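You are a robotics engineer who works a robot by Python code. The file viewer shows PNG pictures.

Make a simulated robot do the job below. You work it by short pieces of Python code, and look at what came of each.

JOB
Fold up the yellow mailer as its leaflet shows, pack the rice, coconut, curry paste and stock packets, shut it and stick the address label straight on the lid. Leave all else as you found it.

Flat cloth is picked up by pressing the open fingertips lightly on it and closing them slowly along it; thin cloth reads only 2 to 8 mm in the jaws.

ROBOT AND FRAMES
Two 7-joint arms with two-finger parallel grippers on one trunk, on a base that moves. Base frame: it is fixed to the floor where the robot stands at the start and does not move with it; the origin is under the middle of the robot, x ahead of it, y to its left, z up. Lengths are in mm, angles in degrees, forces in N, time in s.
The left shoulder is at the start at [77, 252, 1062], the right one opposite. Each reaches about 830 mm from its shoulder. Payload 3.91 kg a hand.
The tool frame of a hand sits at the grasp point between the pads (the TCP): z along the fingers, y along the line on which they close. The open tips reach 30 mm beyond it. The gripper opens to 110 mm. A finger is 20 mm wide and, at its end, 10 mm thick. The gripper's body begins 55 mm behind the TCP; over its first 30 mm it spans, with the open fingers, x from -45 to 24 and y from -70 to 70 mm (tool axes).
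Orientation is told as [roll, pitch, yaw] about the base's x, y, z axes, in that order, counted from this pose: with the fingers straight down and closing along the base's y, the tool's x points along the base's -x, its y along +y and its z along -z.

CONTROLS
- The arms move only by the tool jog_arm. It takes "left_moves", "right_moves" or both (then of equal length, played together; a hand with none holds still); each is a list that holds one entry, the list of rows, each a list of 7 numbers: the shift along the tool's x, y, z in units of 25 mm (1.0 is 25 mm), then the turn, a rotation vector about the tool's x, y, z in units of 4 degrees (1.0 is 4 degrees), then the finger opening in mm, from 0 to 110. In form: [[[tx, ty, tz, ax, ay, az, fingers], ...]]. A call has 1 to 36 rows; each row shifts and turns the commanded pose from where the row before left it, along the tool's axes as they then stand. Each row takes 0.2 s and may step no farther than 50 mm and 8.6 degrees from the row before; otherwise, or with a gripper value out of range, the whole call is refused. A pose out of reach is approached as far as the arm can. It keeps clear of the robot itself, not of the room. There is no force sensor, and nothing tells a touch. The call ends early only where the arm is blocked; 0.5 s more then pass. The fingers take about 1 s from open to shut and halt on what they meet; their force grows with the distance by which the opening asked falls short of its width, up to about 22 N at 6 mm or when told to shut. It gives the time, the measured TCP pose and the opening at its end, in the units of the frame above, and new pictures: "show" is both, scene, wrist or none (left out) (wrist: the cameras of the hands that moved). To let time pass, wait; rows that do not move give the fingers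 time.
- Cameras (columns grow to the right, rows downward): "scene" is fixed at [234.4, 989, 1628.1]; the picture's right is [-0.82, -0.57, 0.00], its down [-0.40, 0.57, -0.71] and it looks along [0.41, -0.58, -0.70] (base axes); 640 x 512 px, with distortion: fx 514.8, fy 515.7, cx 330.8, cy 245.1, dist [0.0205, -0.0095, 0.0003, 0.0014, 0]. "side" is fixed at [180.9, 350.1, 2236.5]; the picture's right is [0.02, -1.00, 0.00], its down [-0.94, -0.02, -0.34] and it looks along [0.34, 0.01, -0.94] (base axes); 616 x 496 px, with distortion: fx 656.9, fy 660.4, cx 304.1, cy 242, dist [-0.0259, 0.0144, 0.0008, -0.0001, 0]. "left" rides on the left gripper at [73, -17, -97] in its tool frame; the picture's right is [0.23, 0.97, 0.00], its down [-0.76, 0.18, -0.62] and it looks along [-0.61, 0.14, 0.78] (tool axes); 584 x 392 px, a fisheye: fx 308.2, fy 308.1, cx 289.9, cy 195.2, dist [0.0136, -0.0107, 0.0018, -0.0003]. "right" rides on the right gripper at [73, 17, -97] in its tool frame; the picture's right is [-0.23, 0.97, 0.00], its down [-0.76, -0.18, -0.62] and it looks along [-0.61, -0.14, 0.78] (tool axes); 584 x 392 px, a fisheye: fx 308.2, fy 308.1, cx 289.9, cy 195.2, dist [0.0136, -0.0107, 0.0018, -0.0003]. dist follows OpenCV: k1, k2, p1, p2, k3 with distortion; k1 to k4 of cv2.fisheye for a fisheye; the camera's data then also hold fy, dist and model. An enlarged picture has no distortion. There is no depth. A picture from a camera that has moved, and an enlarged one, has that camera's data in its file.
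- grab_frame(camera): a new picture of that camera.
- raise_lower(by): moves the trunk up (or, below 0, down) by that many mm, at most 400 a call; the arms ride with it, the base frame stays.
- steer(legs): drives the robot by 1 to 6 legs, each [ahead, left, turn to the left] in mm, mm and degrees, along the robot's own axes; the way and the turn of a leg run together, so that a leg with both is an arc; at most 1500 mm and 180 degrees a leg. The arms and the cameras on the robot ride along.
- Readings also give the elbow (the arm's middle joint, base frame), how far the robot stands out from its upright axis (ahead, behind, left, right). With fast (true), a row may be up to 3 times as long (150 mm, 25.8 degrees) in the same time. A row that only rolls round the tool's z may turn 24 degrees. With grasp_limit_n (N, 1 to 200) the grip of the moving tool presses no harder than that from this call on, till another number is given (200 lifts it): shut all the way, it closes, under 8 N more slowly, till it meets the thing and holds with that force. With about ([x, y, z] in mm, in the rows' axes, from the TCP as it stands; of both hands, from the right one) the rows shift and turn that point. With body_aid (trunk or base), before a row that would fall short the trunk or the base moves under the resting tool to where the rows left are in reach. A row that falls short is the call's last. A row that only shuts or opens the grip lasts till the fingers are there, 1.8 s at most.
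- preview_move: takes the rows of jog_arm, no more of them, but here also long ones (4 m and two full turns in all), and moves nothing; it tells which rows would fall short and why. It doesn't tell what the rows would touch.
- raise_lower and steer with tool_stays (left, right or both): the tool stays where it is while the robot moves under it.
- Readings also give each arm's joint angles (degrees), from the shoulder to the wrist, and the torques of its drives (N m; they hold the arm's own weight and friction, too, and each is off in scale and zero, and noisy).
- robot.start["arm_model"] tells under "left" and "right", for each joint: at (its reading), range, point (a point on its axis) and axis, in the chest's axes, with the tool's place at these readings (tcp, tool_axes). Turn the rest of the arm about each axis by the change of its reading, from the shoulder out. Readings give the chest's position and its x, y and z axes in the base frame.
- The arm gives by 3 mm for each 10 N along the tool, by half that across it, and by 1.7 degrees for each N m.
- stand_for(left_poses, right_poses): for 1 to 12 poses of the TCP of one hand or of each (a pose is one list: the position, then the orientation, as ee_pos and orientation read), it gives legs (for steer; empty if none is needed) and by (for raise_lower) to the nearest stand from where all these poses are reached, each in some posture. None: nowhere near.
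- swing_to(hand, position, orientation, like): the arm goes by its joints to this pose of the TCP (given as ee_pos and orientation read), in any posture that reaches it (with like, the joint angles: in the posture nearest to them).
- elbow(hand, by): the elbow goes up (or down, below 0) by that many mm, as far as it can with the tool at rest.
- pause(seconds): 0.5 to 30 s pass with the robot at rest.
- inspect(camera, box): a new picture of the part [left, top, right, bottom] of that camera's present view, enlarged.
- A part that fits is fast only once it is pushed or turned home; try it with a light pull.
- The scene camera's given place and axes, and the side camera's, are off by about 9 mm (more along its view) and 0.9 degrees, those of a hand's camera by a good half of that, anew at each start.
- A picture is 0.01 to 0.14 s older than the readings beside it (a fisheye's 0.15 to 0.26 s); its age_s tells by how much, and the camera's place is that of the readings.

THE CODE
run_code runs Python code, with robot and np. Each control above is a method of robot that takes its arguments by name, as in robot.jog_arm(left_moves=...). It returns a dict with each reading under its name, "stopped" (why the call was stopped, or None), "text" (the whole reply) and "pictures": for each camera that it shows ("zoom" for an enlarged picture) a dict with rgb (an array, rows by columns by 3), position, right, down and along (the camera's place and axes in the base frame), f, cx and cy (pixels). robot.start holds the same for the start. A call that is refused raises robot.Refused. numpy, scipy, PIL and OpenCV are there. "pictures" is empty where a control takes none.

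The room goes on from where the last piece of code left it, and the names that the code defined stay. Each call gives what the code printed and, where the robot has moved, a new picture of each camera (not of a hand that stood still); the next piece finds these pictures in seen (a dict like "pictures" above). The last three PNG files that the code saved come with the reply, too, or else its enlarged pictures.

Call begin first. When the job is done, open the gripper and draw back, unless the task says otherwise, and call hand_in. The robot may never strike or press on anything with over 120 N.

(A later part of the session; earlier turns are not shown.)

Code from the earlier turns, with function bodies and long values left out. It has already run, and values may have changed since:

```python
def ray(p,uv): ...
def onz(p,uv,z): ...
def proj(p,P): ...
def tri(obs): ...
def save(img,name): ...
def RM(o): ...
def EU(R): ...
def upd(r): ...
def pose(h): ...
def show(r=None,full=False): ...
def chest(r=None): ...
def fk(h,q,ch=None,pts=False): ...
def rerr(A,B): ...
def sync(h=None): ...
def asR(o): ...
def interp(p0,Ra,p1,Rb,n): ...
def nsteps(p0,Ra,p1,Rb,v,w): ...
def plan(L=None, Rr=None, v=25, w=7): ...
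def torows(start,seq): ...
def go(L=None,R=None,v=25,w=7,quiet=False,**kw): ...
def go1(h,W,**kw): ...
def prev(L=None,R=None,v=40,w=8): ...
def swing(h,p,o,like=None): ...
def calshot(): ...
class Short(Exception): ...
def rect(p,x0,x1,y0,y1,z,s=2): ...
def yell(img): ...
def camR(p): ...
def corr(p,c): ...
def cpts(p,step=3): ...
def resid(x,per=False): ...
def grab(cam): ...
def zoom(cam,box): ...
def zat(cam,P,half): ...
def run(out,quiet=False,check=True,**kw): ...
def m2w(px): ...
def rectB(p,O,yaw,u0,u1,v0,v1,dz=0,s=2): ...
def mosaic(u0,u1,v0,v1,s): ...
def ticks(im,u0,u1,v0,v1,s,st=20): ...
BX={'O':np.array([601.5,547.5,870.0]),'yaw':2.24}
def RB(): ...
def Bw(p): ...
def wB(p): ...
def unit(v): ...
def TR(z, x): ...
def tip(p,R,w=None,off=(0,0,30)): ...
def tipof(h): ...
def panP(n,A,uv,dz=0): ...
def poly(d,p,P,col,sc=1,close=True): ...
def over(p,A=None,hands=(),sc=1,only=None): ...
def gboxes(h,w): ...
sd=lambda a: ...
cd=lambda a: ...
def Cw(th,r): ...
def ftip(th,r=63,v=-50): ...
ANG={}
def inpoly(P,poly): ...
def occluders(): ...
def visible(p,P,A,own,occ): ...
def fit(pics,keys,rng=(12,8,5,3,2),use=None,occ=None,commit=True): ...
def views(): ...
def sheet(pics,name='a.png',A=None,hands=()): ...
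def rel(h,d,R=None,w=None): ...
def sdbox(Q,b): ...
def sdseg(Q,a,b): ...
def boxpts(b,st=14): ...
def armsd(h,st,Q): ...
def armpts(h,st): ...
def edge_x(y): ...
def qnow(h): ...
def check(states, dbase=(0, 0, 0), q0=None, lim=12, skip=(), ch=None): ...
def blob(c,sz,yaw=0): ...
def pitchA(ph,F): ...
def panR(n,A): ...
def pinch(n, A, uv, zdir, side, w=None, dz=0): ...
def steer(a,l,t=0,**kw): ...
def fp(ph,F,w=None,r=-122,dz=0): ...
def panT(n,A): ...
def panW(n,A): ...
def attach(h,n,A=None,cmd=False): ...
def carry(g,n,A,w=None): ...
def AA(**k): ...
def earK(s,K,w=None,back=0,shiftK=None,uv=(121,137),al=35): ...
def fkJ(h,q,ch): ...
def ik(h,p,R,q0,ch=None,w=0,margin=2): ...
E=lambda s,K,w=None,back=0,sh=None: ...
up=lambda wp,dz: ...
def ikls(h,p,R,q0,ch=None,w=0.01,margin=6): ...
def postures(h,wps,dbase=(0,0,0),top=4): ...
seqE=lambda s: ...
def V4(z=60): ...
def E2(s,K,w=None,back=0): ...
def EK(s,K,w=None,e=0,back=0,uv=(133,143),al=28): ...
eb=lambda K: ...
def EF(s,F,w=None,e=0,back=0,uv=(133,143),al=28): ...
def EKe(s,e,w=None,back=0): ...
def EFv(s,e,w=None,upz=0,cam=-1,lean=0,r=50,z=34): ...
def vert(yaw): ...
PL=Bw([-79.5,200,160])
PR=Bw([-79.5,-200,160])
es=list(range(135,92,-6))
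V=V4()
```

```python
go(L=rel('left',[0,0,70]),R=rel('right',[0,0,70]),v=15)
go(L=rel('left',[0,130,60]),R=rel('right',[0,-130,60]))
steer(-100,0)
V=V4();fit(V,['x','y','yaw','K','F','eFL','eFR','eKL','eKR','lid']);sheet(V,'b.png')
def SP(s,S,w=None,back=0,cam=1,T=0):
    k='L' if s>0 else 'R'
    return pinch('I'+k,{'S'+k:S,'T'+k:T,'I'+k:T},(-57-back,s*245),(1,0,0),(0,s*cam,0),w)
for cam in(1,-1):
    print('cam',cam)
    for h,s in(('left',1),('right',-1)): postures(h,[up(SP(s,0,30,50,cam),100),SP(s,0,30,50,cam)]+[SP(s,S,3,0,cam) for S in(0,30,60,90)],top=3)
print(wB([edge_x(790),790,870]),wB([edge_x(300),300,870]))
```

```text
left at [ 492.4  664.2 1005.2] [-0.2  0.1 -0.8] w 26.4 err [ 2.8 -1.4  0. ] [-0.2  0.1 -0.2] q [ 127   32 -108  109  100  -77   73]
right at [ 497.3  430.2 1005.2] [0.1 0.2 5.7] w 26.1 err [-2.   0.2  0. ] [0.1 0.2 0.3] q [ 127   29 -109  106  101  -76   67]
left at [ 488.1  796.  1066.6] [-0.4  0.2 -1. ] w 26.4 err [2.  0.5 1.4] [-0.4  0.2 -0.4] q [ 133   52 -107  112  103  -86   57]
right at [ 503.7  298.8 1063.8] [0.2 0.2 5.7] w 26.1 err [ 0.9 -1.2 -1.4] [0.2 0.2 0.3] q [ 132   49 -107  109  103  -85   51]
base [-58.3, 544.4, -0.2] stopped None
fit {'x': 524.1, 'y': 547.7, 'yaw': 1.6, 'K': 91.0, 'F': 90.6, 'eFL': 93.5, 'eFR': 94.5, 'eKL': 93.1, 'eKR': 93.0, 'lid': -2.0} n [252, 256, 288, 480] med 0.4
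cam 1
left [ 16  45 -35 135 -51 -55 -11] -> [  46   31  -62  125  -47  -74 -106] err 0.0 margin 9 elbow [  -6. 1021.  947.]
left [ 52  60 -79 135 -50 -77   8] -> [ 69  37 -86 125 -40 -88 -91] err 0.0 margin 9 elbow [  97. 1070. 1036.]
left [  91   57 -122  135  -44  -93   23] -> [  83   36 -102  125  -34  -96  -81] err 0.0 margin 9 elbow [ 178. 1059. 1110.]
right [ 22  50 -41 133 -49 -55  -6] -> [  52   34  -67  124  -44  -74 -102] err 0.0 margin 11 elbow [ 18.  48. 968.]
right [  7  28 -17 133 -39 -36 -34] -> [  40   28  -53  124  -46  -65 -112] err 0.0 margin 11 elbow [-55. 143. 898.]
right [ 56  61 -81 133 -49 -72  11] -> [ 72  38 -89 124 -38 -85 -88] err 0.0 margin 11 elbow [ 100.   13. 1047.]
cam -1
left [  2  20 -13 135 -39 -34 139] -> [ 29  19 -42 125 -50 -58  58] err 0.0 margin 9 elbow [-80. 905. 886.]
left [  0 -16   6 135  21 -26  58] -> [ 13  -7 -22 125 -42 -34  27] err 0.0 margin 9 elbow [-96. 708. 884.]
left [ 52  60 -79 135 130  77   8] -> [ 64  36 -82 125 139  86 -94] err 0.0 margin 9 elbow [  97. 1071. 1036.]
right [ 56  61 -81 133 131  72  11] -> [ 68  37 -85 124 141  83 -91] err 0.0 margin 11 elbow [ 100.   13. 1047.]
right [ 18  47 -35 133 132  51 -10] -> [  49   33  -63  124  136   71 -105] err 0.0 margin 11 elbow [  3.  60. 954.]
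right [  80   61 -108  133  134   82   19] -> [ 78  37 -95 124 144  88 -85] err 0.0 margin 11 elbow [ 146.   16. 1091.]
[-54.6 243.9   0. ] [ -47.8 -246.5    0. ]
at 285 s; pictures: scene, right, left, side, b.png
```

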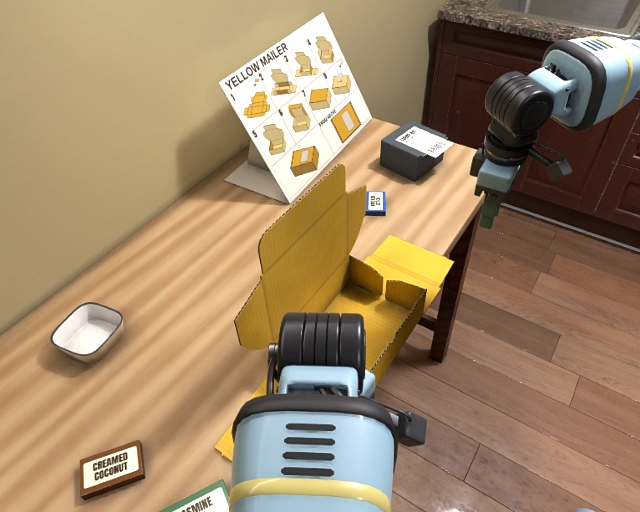

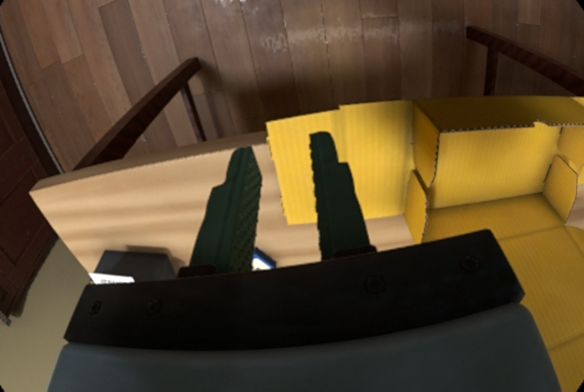

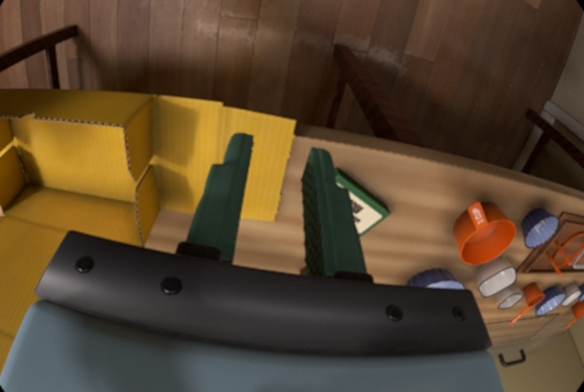

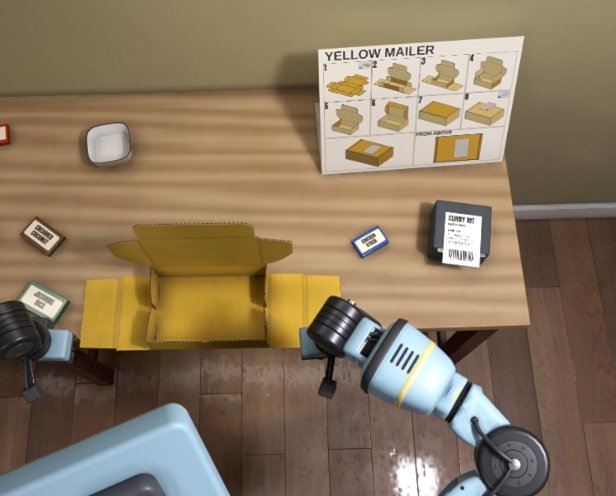

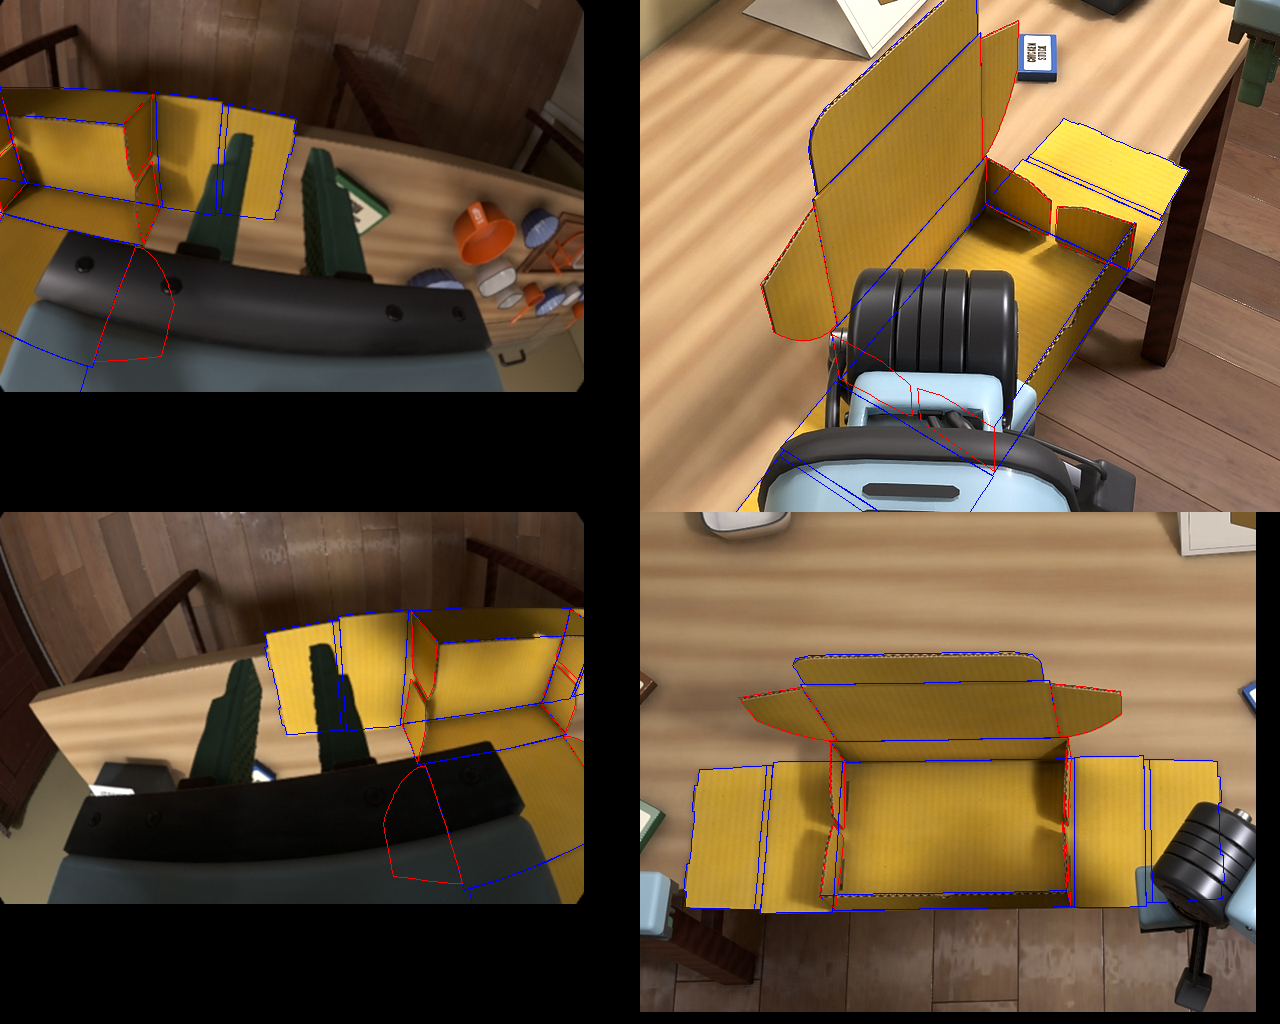

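```python
def SP(s,S,w=None,back=0,T=0):
    k='L' if s>0 else 'R'
    return pinch('I'+k,{'S'+k:S,'T'+k:T,'I'+k:T},((-58.5 if s>0 else -54)-back,s*240),(1,0,0),(0,s,0),w)
ANG.update({'K':90,'lid':-0.5,'F':90.3})
steer(-40,0)
w1=lambda s:tip([-150,s*260,110],TR([0,0,-1],[0,s,0]),30)
w2=lambda s:tip([-130,s*250,10],TR([1,0,-1],[0,s,0]),30)
check([('1',ANG,w1(1),w1(-1)),('2',ANG,w2(1),w2(-1)),('pre',ANG,SP(1,0,30,45),SP(-1,0,30,45))]+[(S,AA(SL=S,SR=S),SP(1,S,3),SP(-1,S,3)) for S in(0,30,60,90)],skip=[('l','IL'),('r','IR')])
go(L=[w1(1),w2(1),SP(1,0,30,45)],R=[w1(-1),w2(-1),SP(-1,0,30,45)],w=7)
V=V4();fit(V,['x','y','yaw']);sheet(V,'b.png')
```

```text
base [-97.9, 543.3, -0.3] stopped None
1 l[121, 53, -102, 111, 95, -85, -32] r[121, 51, -102, 107, 95, -84, -37]
2 l[97, 59, -108, 131, 17, -70, 5] r[97, 59, -107, 128, 18, -65, 0]
pre l[71, 50, -107, 113, -51, -83, 29] r[71, 50, -104, 111, -53, -76, 29]
0 l[72, 48, -103, 107, -49, -76, 29] r[72, 47, -100, 104, -50, -70, 30]
30 l[78, 50, -103, 116, -42, -79, -8] r[79, 49, -101, 113, -43, -73, -7]
60 l[84, 45, -102, 121, -35, -85, -44] r[85, 45, -102, 118, -35, -79, -43]
90 l[87, 35, -103, 119, -30, -91, -77] r[88, 35, -104, 117, -30, -86, -76]
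left at [382.4 784.4 872.1] [ 90.5  -0.2 -88.2] w 29.3 err [-1.7  0.4  0.9] [-0.2 -0.5  0.2] q [  81   47 -120  113  -48  -89   34]
right at [401.8 303.7 872.1] [-90.1   0.1  91.5] w 29.3 err [ 0.  -0.6  0.9] [-0.1 -0.1 -0.1] q [  80   48 -115  110  -49  -81   34]
fit {'x': 523.5, 'y': 547.9, 'yaw': 1.6} n [122, 460, 95, 518] med 0.6
at 292 s; pictures: scene, right, left, side, b.png
```

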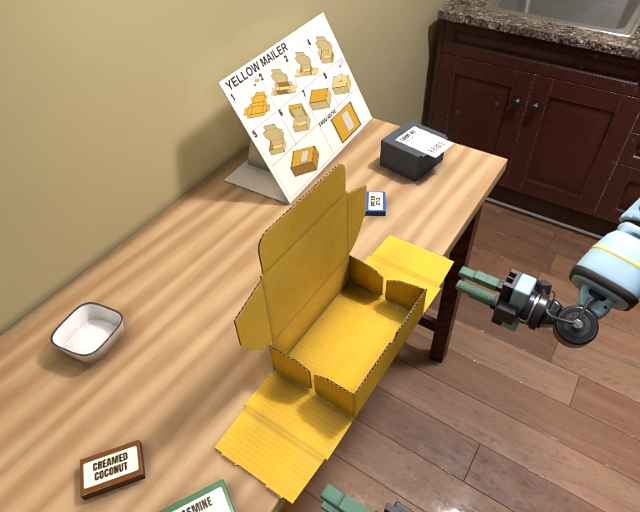

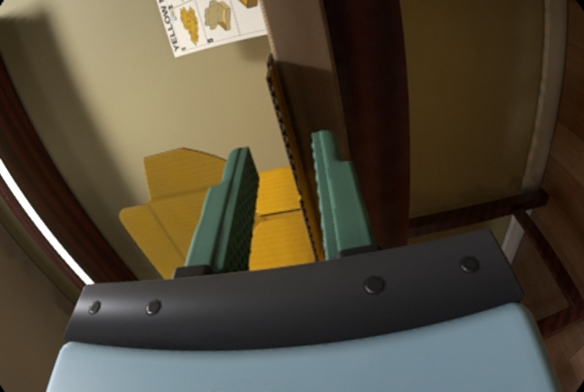

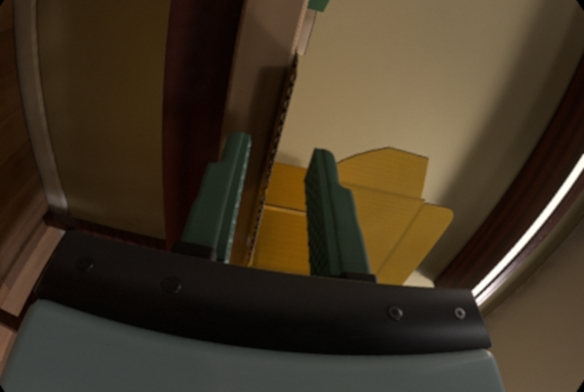

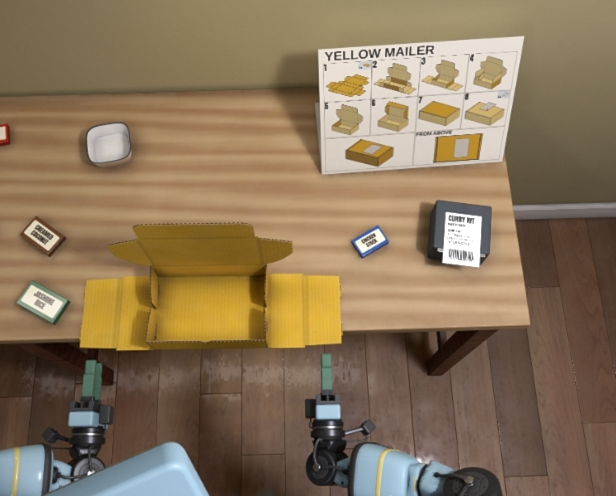

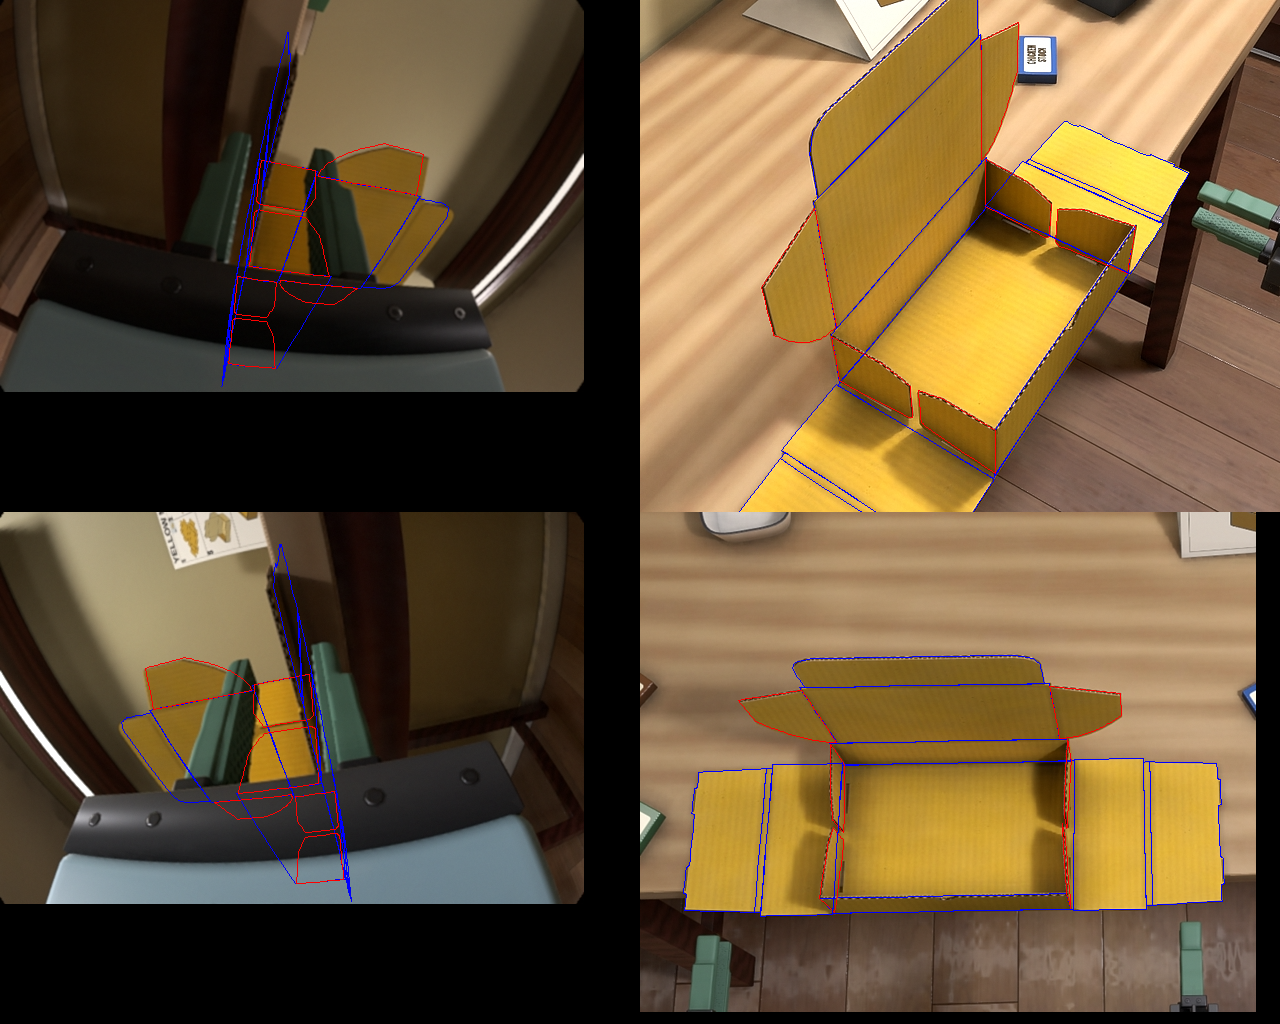

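```python
BX['O'][0]=524
go(L=SP(1,0,30),R=SP(-1,0,30),v=6)
go(L=(None,None,8),R=(None,None,8),quiet=True);go(L=(None,None,0),R=(None,None,0))
Ss=list(range(5,56,5))
go(L=[SP(1,S) for S in Ss],R=[SP(-1,S) for S in Ss],w=5.1)
ANG.update({'SL':50,'SR':50})
V=V4();fit(V,['x','y','yaw','dz','SL','SR','TL','TR'],commit=False);sheet(V,'b.png')
```

```text
left at [427.7 786.5 871.7] [ 90.3  -0.2 -88.3] w 29.3 err [-1.1  1.2  0.5] [-0.2 -0.3  0.1] q [  84   45 -118  107  -44  -83   36]
right at [448.3 305.2 871.2] [-89.9   0.3  91.5] w 29.3 err [ 1.5 -0.4  0. ] [-0.3  0.1 -0.1] q [  82   45 -113  103  -46  -75   36]
left at [427.5 786.4 871.6] [ 90.2  -0.1 -88.3] w 2.1 err [-1.3  1.1  0.4] [-0.1 -0.2  0.1] q [  84   45 -118  107  -44  -83   36]
right at [446.9 304.9 872.2] [-90.2   0.1  91.9] w 2.3 err [ 0.1 -0.7  1. ] [-0.1 -0.2  0.3] q [  82   45 -114  103  -46  -75   36]
left at [428.7 737.1 969.1] [ 90.   54.9 -88.4] w 2.1 err [-1.5  1.5  2.5] [-0.1 -0.  -0. ] q [ 100   41 -123  121  -29  -91  -26]
right at [443.6 352.5 968.1] [-89.7  55.3  91.7] w 2.3 err [-1.8 -2.8  1.5] [-0.3  0.2 -0.2] q [ 101   41 -123  118  -30  -85  -25]
fit {'x': 523.2, 'y': 547.9, 'yaw': 1.4, 'dz': 1.3, 'SL': 55.8, 'SR': 53.8, 'TL': -1.3, 'TR': 0.7} n [162, 498, 148, 535] med 0.57
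at 298 s; pictures: scene, right, left, side, b.png
```

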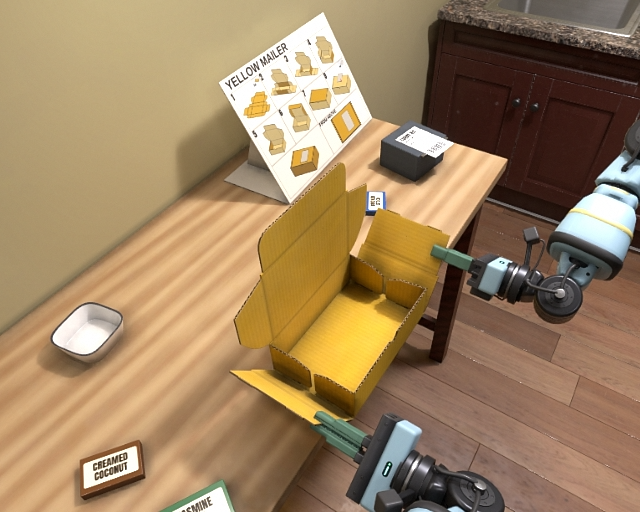

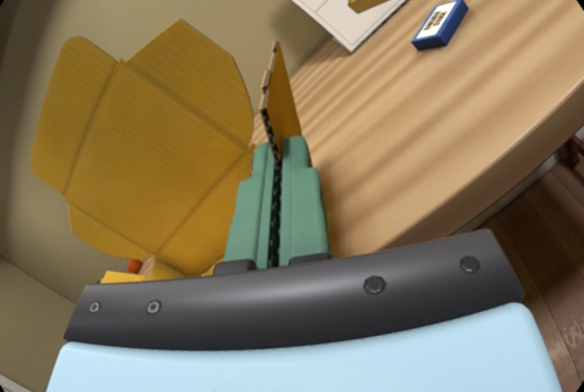

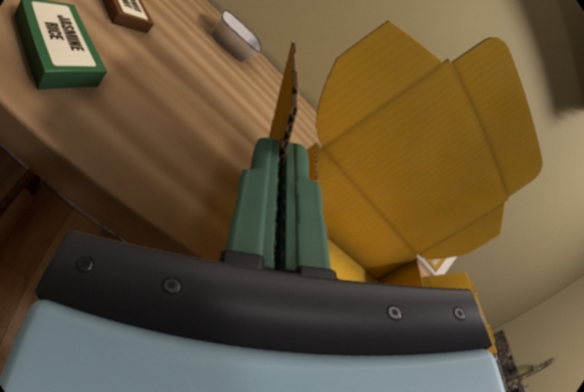

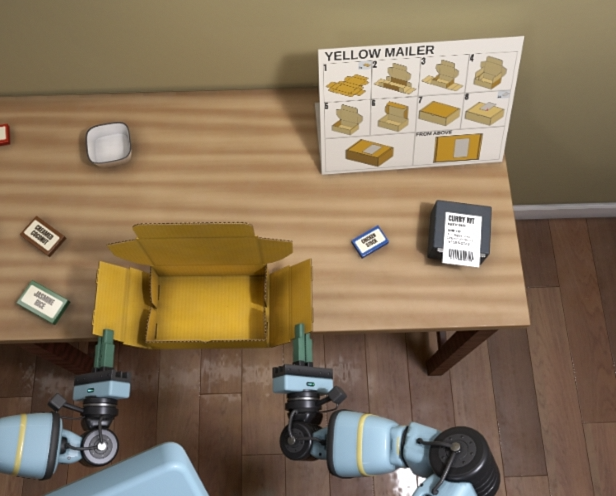

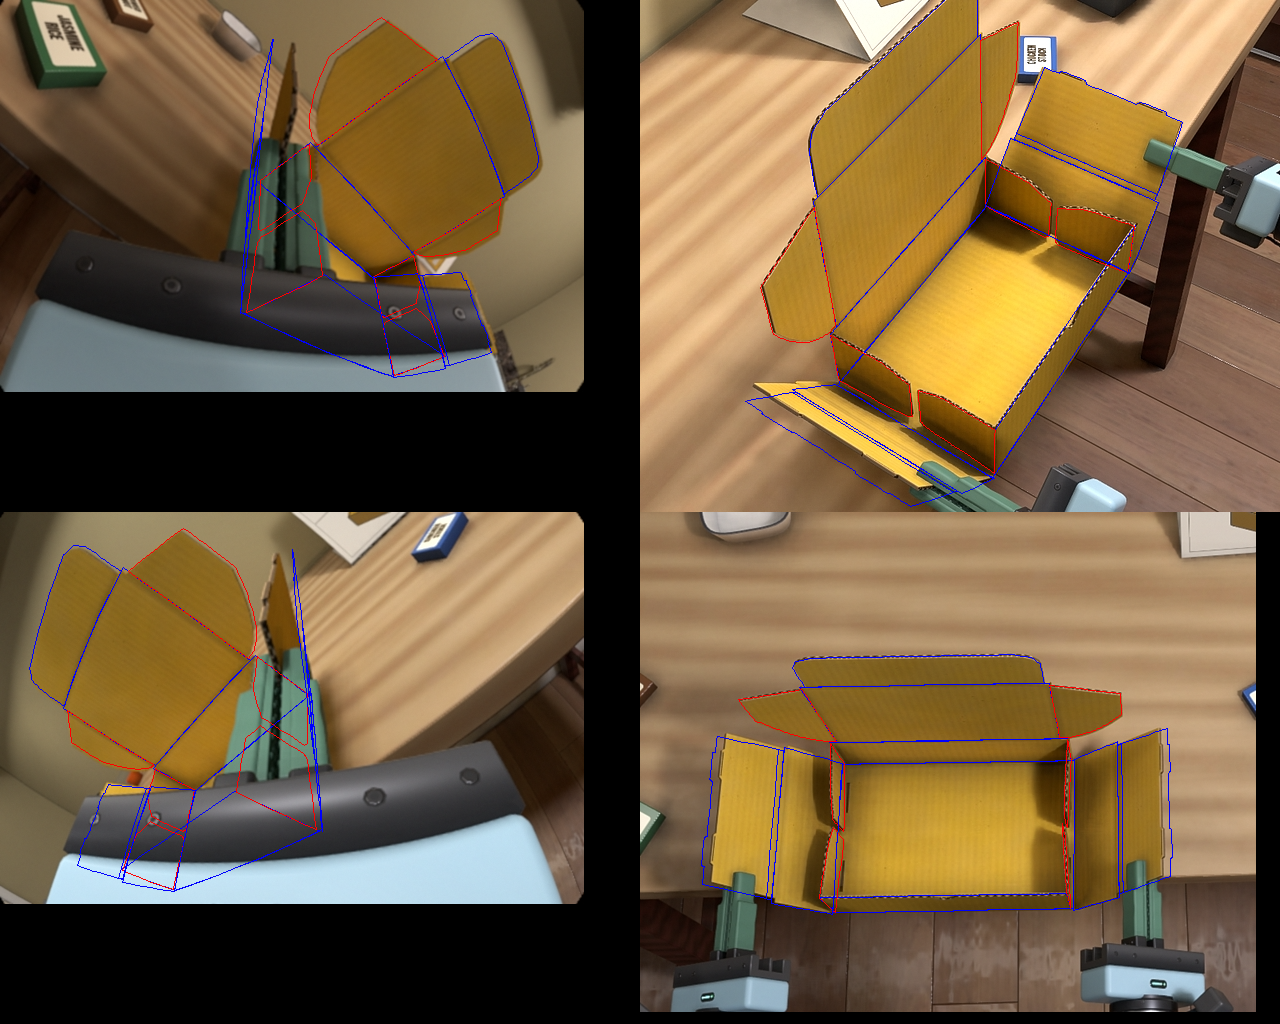

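```python
Ss=[60,65,70,75,80,84,88]
go(L=[SP(1,S) for S in Ss],R=[SP(-1,S) for S in Ss],w=4.1)
ANG.update({'SL':88,'SR':88})
V=V4();A_=fit(V,['x','y','yaw','dz','SL','SR','TL','TR','K','lid','F'],commit=False);sheet(V,'b.png',A_)
```

```text
left at [431.2 673.5 990.4] [ 98.1  87.9 -80.2] w 2.1 err [-0.7  0.6  2.8] [-0.1 -0.3  0.1] q [ 103   30 -122  119  -21  -98  -61]
right at [443.  416.8 988.7] [-93.   88.1  88.5] w 2.3 err [-0.6 -1.2  1.1] [-0.1 -0.1 -0.1] q [ 105   30 -124  117  -22  -93  -59]
fit {'x': 524.5, 'y': 548.0, 'yaw': 1.1, 'dz': 0.5, 'SL': 86.5, 'SR': 90.2, 'TL': 2.9, 'TR': -4.3, 'K': 90.5, 'lid': -1.4, 'F': 90.1} n [217, 408, 207, 455] med 0.33
at 301 s; pictures: scene, right, left, side, b.png
```

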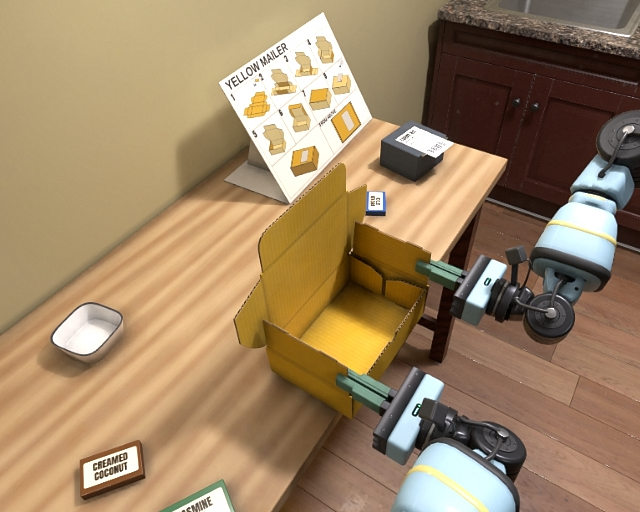

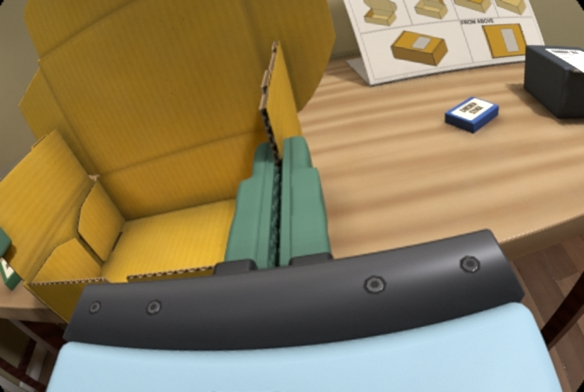

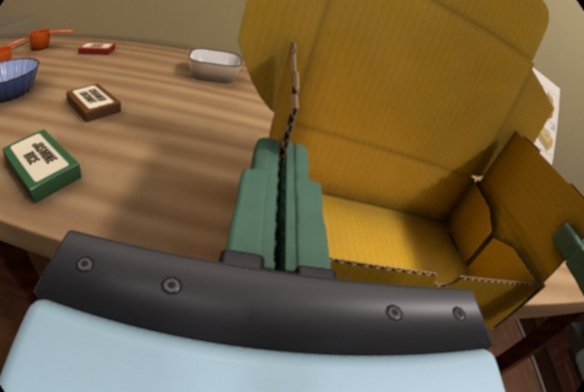

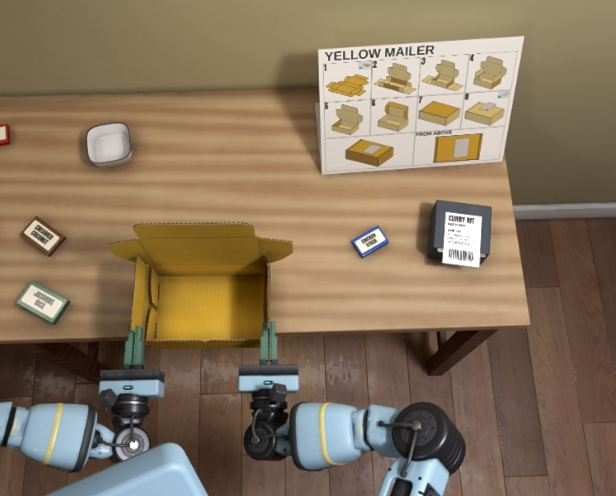

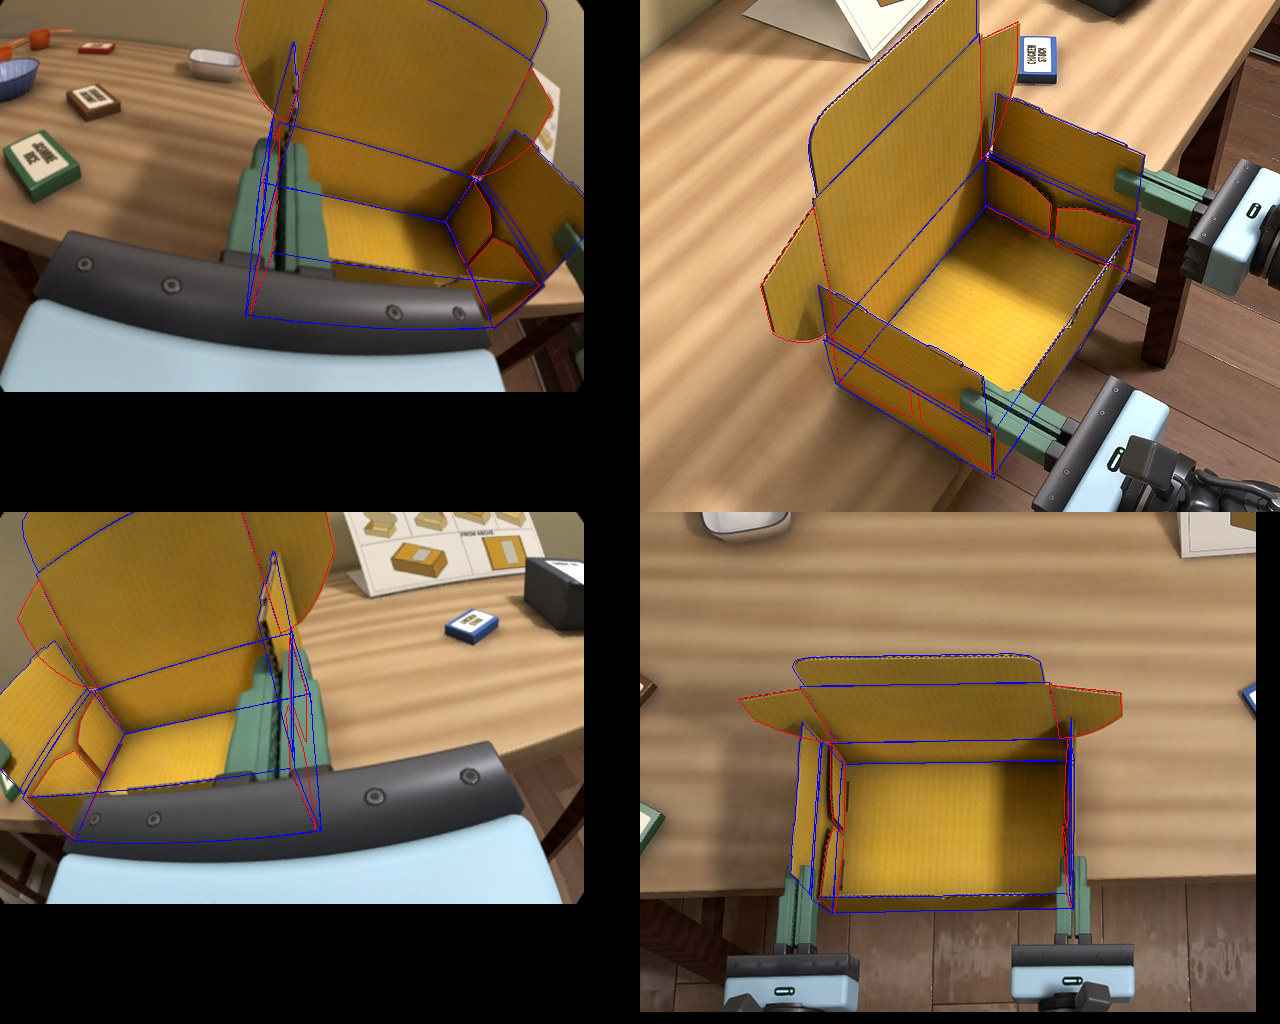

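```python
BX['O'][0]=560
go(L=SP(1,88),R=SP(-1,88),v=6)
Ss=list(range(83,50,-5))+[51]
go(L=[SP(1,S) for S in Ss],R=[SP(-1,S) for S in Ss],w=5.1)
go(L=(None,None,36),R=(None,None,36))
go(L=SP(1,51,36,50),R=SP(-1,51,36,50),v=12)
ANG.update({'SL':50,'SR':50})
V=V4();fit(V,['x','y','yaw','SL','SR','TL','TR','K','lid','F']);sheet(V,'b.png')
```

```text
left at [467.2 673.8 990.3] [ 97.8  87.9 -80.6] w 2.1 err [-0.7  0.9  2.7] [-0.1 -0.3 -0. ] q [ 105   30 -120  114  -19  -92  -61]
right at [478.4 417.7 989.6] [-93.   88.1  88.5] w 2.3 err [-1.2 -0.3  2. ] [-0.1 -0.1 -0.1] q [ 107   29 -122  112  -20  -87  -59]
left at [465.8 744.1 965.2] [ 90.4  50.9 -88.1] w 2.1 err [-0.2  2.   3.5] [-0.1 -0.3 -0. ] q [  97   43 -115  115  -30  -83  -25]
right at [480.3 347.3 961.7] [-90.4  51.   91.4] w 2.3 err [-1.3 -1.5 -0. ] [ 0.  -0.3  0.1] q [  98   42 -116  112  -31  -78  -23]
left at [465.8 744.  965.2] [ 90.4  50.9 -88.1] w 36.1 err [-0.2  1.9  3.5] [-0.1 -0.3 -0. ] q [  97   43 -115  115  -30  -83  -25]
right at [480.  347.  962.1] [-90.4  51.   91.4] w 35.8 err [-1.6 -1.8  0.4] [ 0.  -0.3  0.1] q [  98   42 -116  112  -31  -78  -23]
left at [415.  741.2 964.6] [ 90.4  50.9 -88.1] w 36.1 err [-1.   0.5  2.9] [-0.1 -0.3 -0. ] q [  94   45 -116  124  -34  -90  -28]
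right at [431.5 346.8 964.5] [-90.4  51.   91.4] w 35.8 err [-0.1 -0.6  2.8] [ 0.  -0.3  0.1] q [  97   45 -118  121  -34  -84  -25]
fit {'x': 558.9, 'y': 546.9, 'yaw': 1.4, 'SL': 52.5, 'SR': 52.5, 'TL': -1.7, 'TR': -2.8, 'K': 90.1, 'lid': -0.4, 'F': 91.2} n [258, 521, 234, 545] med 0.39
at 307 s; pictures: scene, right, left, side, b.png
```

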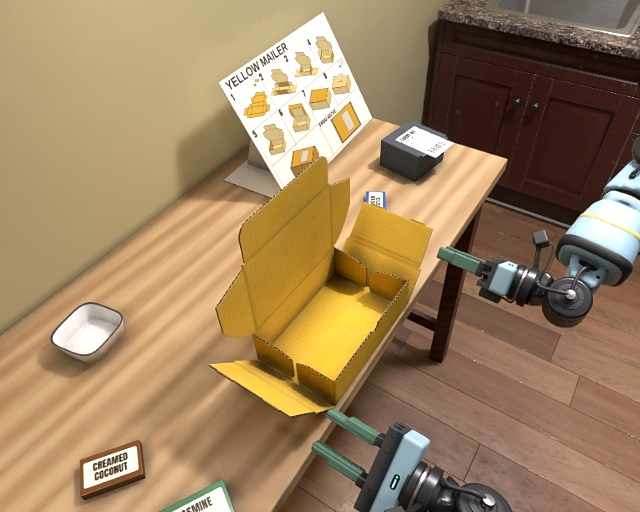

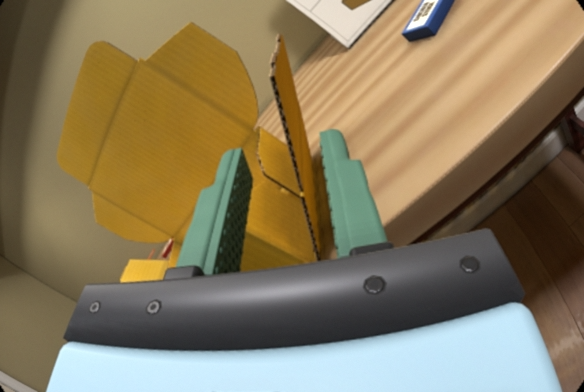

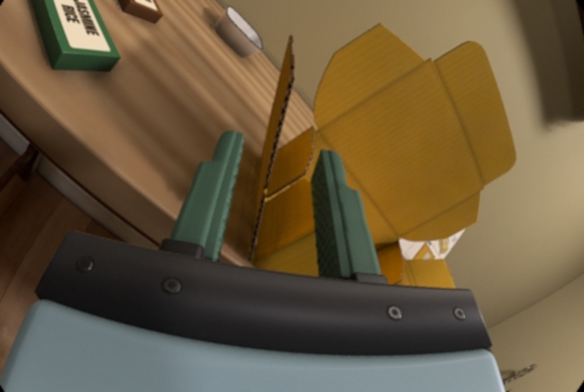

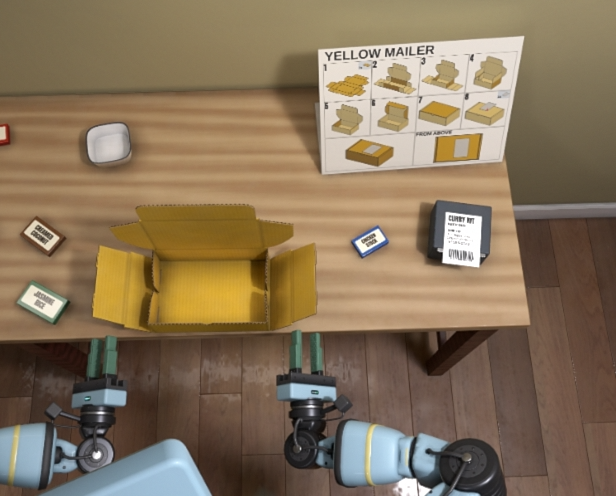

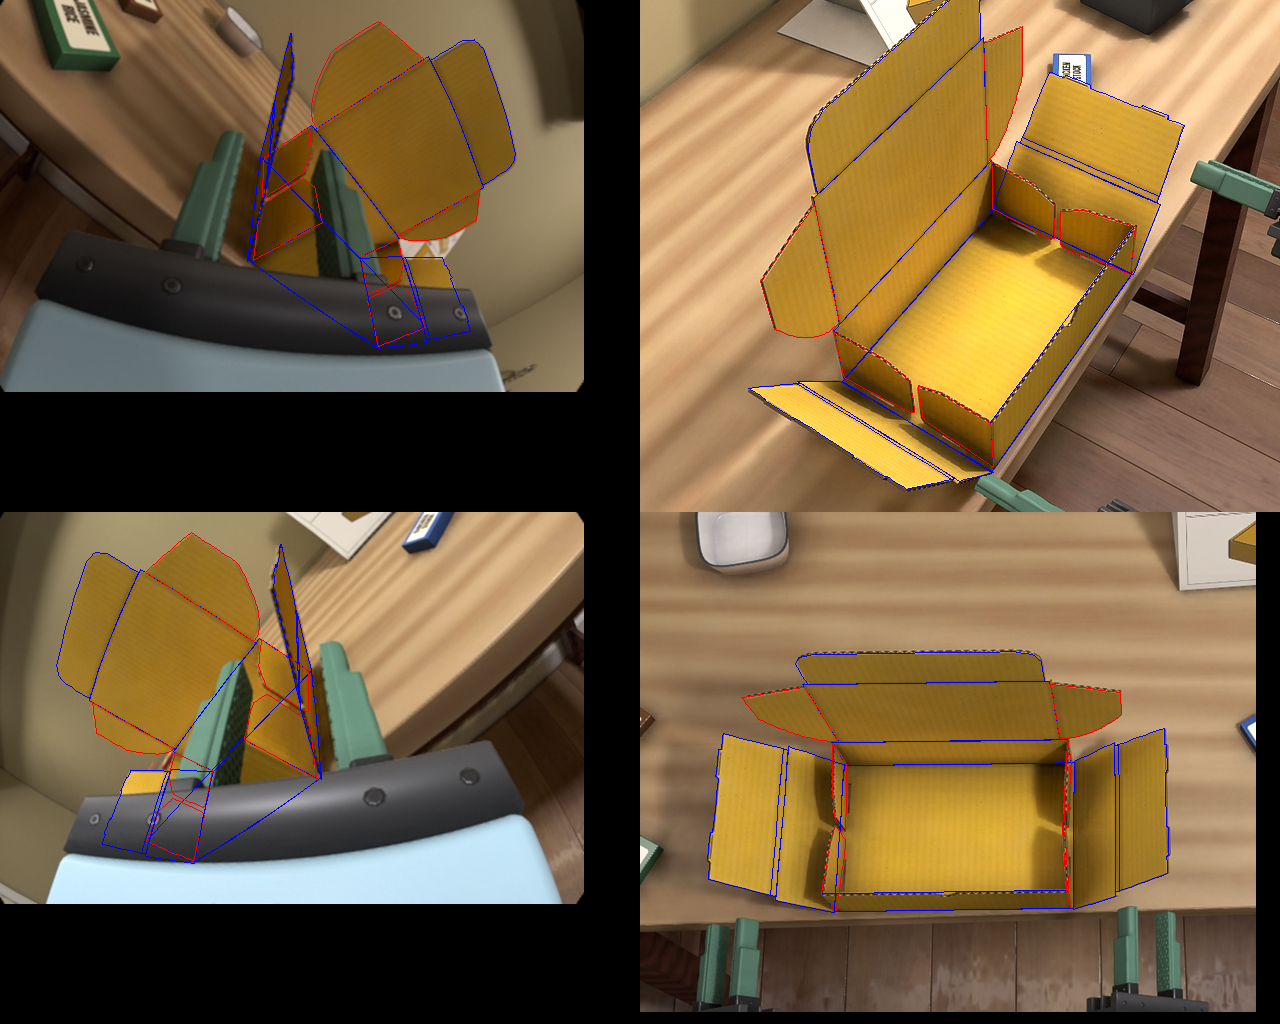

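```python
ANG.update({'TL':0,'TR':0,'SL':51.5,'SR':51.5})
def rollA(s,S,rho):
    k='L' if s>0 else 'R';return {'S'+k:S,'T'+k:rho/2,'I'+k:rho/2}
def RO(s,S,rho,r=52,gap=0,u=0,bgap=0.3,o=None,tau=None):
    k='L' if s>0 else 'R';A=rollA(s,S,rho)
    P=panP('I'+k,A,[u,s*(204+r)],-1.25-gap);n=-panT('I'+k,A)[0][:,2]
    if tau is None: tau=np.interp(S-90+rho,[-40,0,45,70,90,112,135,157,175],[58,55,50,42,35,25,15,6,0])
    zt=np.array([0,-s*sd(tau),-cd(tau)]);c=np.array([0,s*cd(tau),-sd(tau)])
    mid=P+n*5*abs(c@n);pad=mid+5*c
    need=(124.75+bgap-s*pad[1])/cd(tau)
    if o is None: o=max(need,np.interp(rho,[0,30,60,75],[30,45,62,0])) if rho<75 else need
    if rho<75 and S<90: o=np.interp(rho,[0,30],[30,45])
    return tip(pad+c*o/2,TR(zt,[-1,0,0]),o)
def hold(s,z,w=70,v=45): return tip([8,s*v,z],TR([0,0,-1],[0,s,0]),w)
path1=[(51.5,0),(60,6),(70,14),(80,22),(90,30)];path2=[(90,r_) for r_ in range(40,181,10)]
check([('pre',ANG,hold(1,2.5),RO(-1,51.5,0,gap=25))]+[((S_,r_),AA(**rollA(-1,S_,r_)),hold(1,2.5),RO(-1,S_,r_)) for S_,r_ in path1+path2],(110,0,0),{'left':[120,30,-100,100,95,-80,-30],'right':[110,50,-100,100,95,-60,50]},skip=[('l','base')])
print([round(RO(-1,S_,r_)[2]) for S_,r_ in path1+path2])
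```

```text
pre l[108, 13, -102, 73, 91, -77, -28] r[89, 52, -76, 73, 137, -70, 3] l.body/lid:11
(51.5, 0) l[108, 13, -101, 73, 90, -77, -28] r[88, 52, -73, 76, 134, -69, 7] l.body/lid:11 r.tip+/IR:2
(60, 6) l[107, 13, -101, 73, 90, -78, -28] r[89, 51, -72, 79, 131, -68, 13] l.body/lid:11 r.tip+/IR:2
(70, 14) l[107, 13, -100, 73, 89, -78, -28] r[90, 49, -70, 82, 127, -67, 19] l.body/lid:11 r.tip+/IR:1
(80, 22) l[107, 13, -100, 73, 89, -78, -28] r[90, 46, -70, 85, 123, -65, 24] l.body/lid:11 r.tip+/IR:1
(90, 30) l[106, 13, -99, 73, 88, -79, -28] r[91, 43, -71, 86, 118, -63, 29] l.body/lid:11 r.tip+/IR:1
(90, 40) l[106, 13, -99, 73, 88, -79, -28] r[90, 42, -71, 86, 116, -63, 30] l.body/lid:11 r.tip+/IR:1
(90, 50) l[106, 13, -98, 73, 88, -79, -28] r[90, 41, -72, 86, 114, -63, 32] l.body/lid:11 r.tip-/SR:2 r.tip+/IR:2
(90, 60) l[106, 13, -98, 73, 87, -80, -28] r[91, 40, -73, 86, 110, -64, 34] l.body/lid:11 r.tip+/IR:2
(90, 70) l[105, 13, -98, 73, 87, -80, -28] r[92, 39, -74, 86, 108, -65, 37] l.body/lid:11 r.tip+/IR:2
(90, 80) l[105, 13, -97, 73, 87, -80, -28] r[93, 38, -76, 86, 105, -66, 39] l.body/lid:11 r.tip+/IR:2
(90, 90) l[105, 13, -97, 73, 87, -80, -28] r[94, 37, -77, 86, 102, -67, 41] l.body/lid:11 r.tip-/SR:2
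(90, 100) l[105, 13, -97, 73, 86, -80, -28] r[96, 35, -79, 86, 99, -69, 44] l.body/lid:11 r.tip-/SR:2 r.tip+/IR:2
(90, 110) l[105, 13, -97, 73, 86, -80, -28] r[98, 34, -81, 86, 96, -71, 47] l.body/lid:11 r.tip-/SR:2 r.tip+/IR:2
(90, 120) l[105, 13, -97, 73, 86, -80, -28] r[99, 32, -83, 86, 93, -73, 49] l.body/lid:11 r.tip+/IR:2
(90, 130) l[105, 13, -96, 73, 86, -81, -28] r[100, 30, -85, 85, 91, -75, 51] l.body/lid:11 r.tip-/SR:2 r.tip+/IR:2
(90, 140) l[105, 13, -96, 73, 86, -81, -28] r[102, 29, -87, 84, 89, -77, 53] l.body/lid:11 r.tip-/SR:2 r.tip+/IR:1
(90, 150) l[105, 13, -96, 73, 86, -81, -28] r[103, 27, -89, 84, 88, -79, 55] l.body/lid:11 r.tip-/SR:2 r.tip+/IR:1
(90, 160) l[104, 13, -96, 73, 86, -81, -28] r[104, 26, -90, 83, 86, -81, 56] l.body/lid:11 r.tip-/SR:2 r.tip+/IR:1
(90, 170) l[104, 13, -96, 73, 86, -81, -28] r[105, 24, -92, 82, 85, -83, 57] l.body/lid:11 r.tip-/SR:2 r.fin-/SR:2 r.tip+/IR:1
(90, 180) l[104, 13, -96, 73, 86, -81, -28] r[105, 24, -93, 82, 85, -84, 57] l.body/lid:11 r.tip+/eFR:-1 r.fin+/eFR:-1 r.tip+/eKR:1 r.fin+/eKR:1 r.tip-/SR:2 r.fin-/SR:2 r.fin+/TR:1 r.fin-/TR:2 r.tip+/IR:1 r.fin+/IR:1
[30, 33, 37, 41, 45, 52, 60, 64, 66, 67, 66, 63, 59, 54, 48, 42, 34, 27, 18, 9]
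at 307 s; pictures: none, as the robot has not moved
```

```python
wv=lambda s:tip([-120,s*215,185],TR([0,0,-1],[0,s,0]),30)
go(L=[tip([-115,205,110],TR([1,0,-0.8],[0,1,0.5]),30),wv(1)],R=[tip([-115,-205,110],TR([1,0,-0.8],[0,-1,0.5]),30),wv(-1)])
steer(110,0)
go(L=hold(1,130),R=RO(-1,51.5,0,gap=70),v=20)
go(L=hold(1,20),R=RO(-1,51.5,0,gap=25),v=15)
V=V4();fit(V,['x','y','yaw','SL','SR','K','F']);sheet(V,'b.png')
```

```text
left at [ 432.7  760.9 1087.5] [  0.   -0.2 -88.6] w 30.2 err [-1.1  1.9  2.5] [-0.2 -0.   0. ] q [ 116   40  -81   92   94 -102  -35]
right at [ 445.9  327.  1086.3] [-0.1  0.1 91.7] w 29.8 err [ 1.8 -2.1  1.3] [-0.1 -0.1  0.3] q [120  38 -88  88  97 -98 -41]
base [14.6, 543.5, -0.1] stopped None
left at [ 566.1  591.8 1029.8] [  0.    0.1 -88.5] w 70.0 err [ 0.3 -0.3 -0.2] [0.1 0.  0.1] q [112  14 -84  76  89 -96 -27]
right at [567.6 244.5 927.2] [57.7 -0.1  1.3] w 29.8 err [ 1.5 -1.   0.6] [-0.2 -0.1 -0.1] q [ 88  52 -78  66 139 -74  -4]
left at [566.4 590.9 919.8] [  0.    0.1 -88.5] w 70.0 err [ 0.6 -1.2 -0.2] [0.1 0.  0.1] q [103  14 -89  74  82 -86 -28]
right at [565.5 281.2 952.3] [57.7 -0.2  1.3] w 29.8 err [ 0.2  0.5 -2.3] [-0.2 -0.2 -0.1] q [ 90  53 -77  74 137 -70   3]
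fit {'x': 559.4, 'y': 546.7, 'yaw': 1.4, 'SL': 51.5, 'SR': 50.6, 'K': 89.7, 'F': 90.6} n [101, 271, 73, 418] med 0.35
at 319 s; pictures: scene, right, left, side, b.png
```

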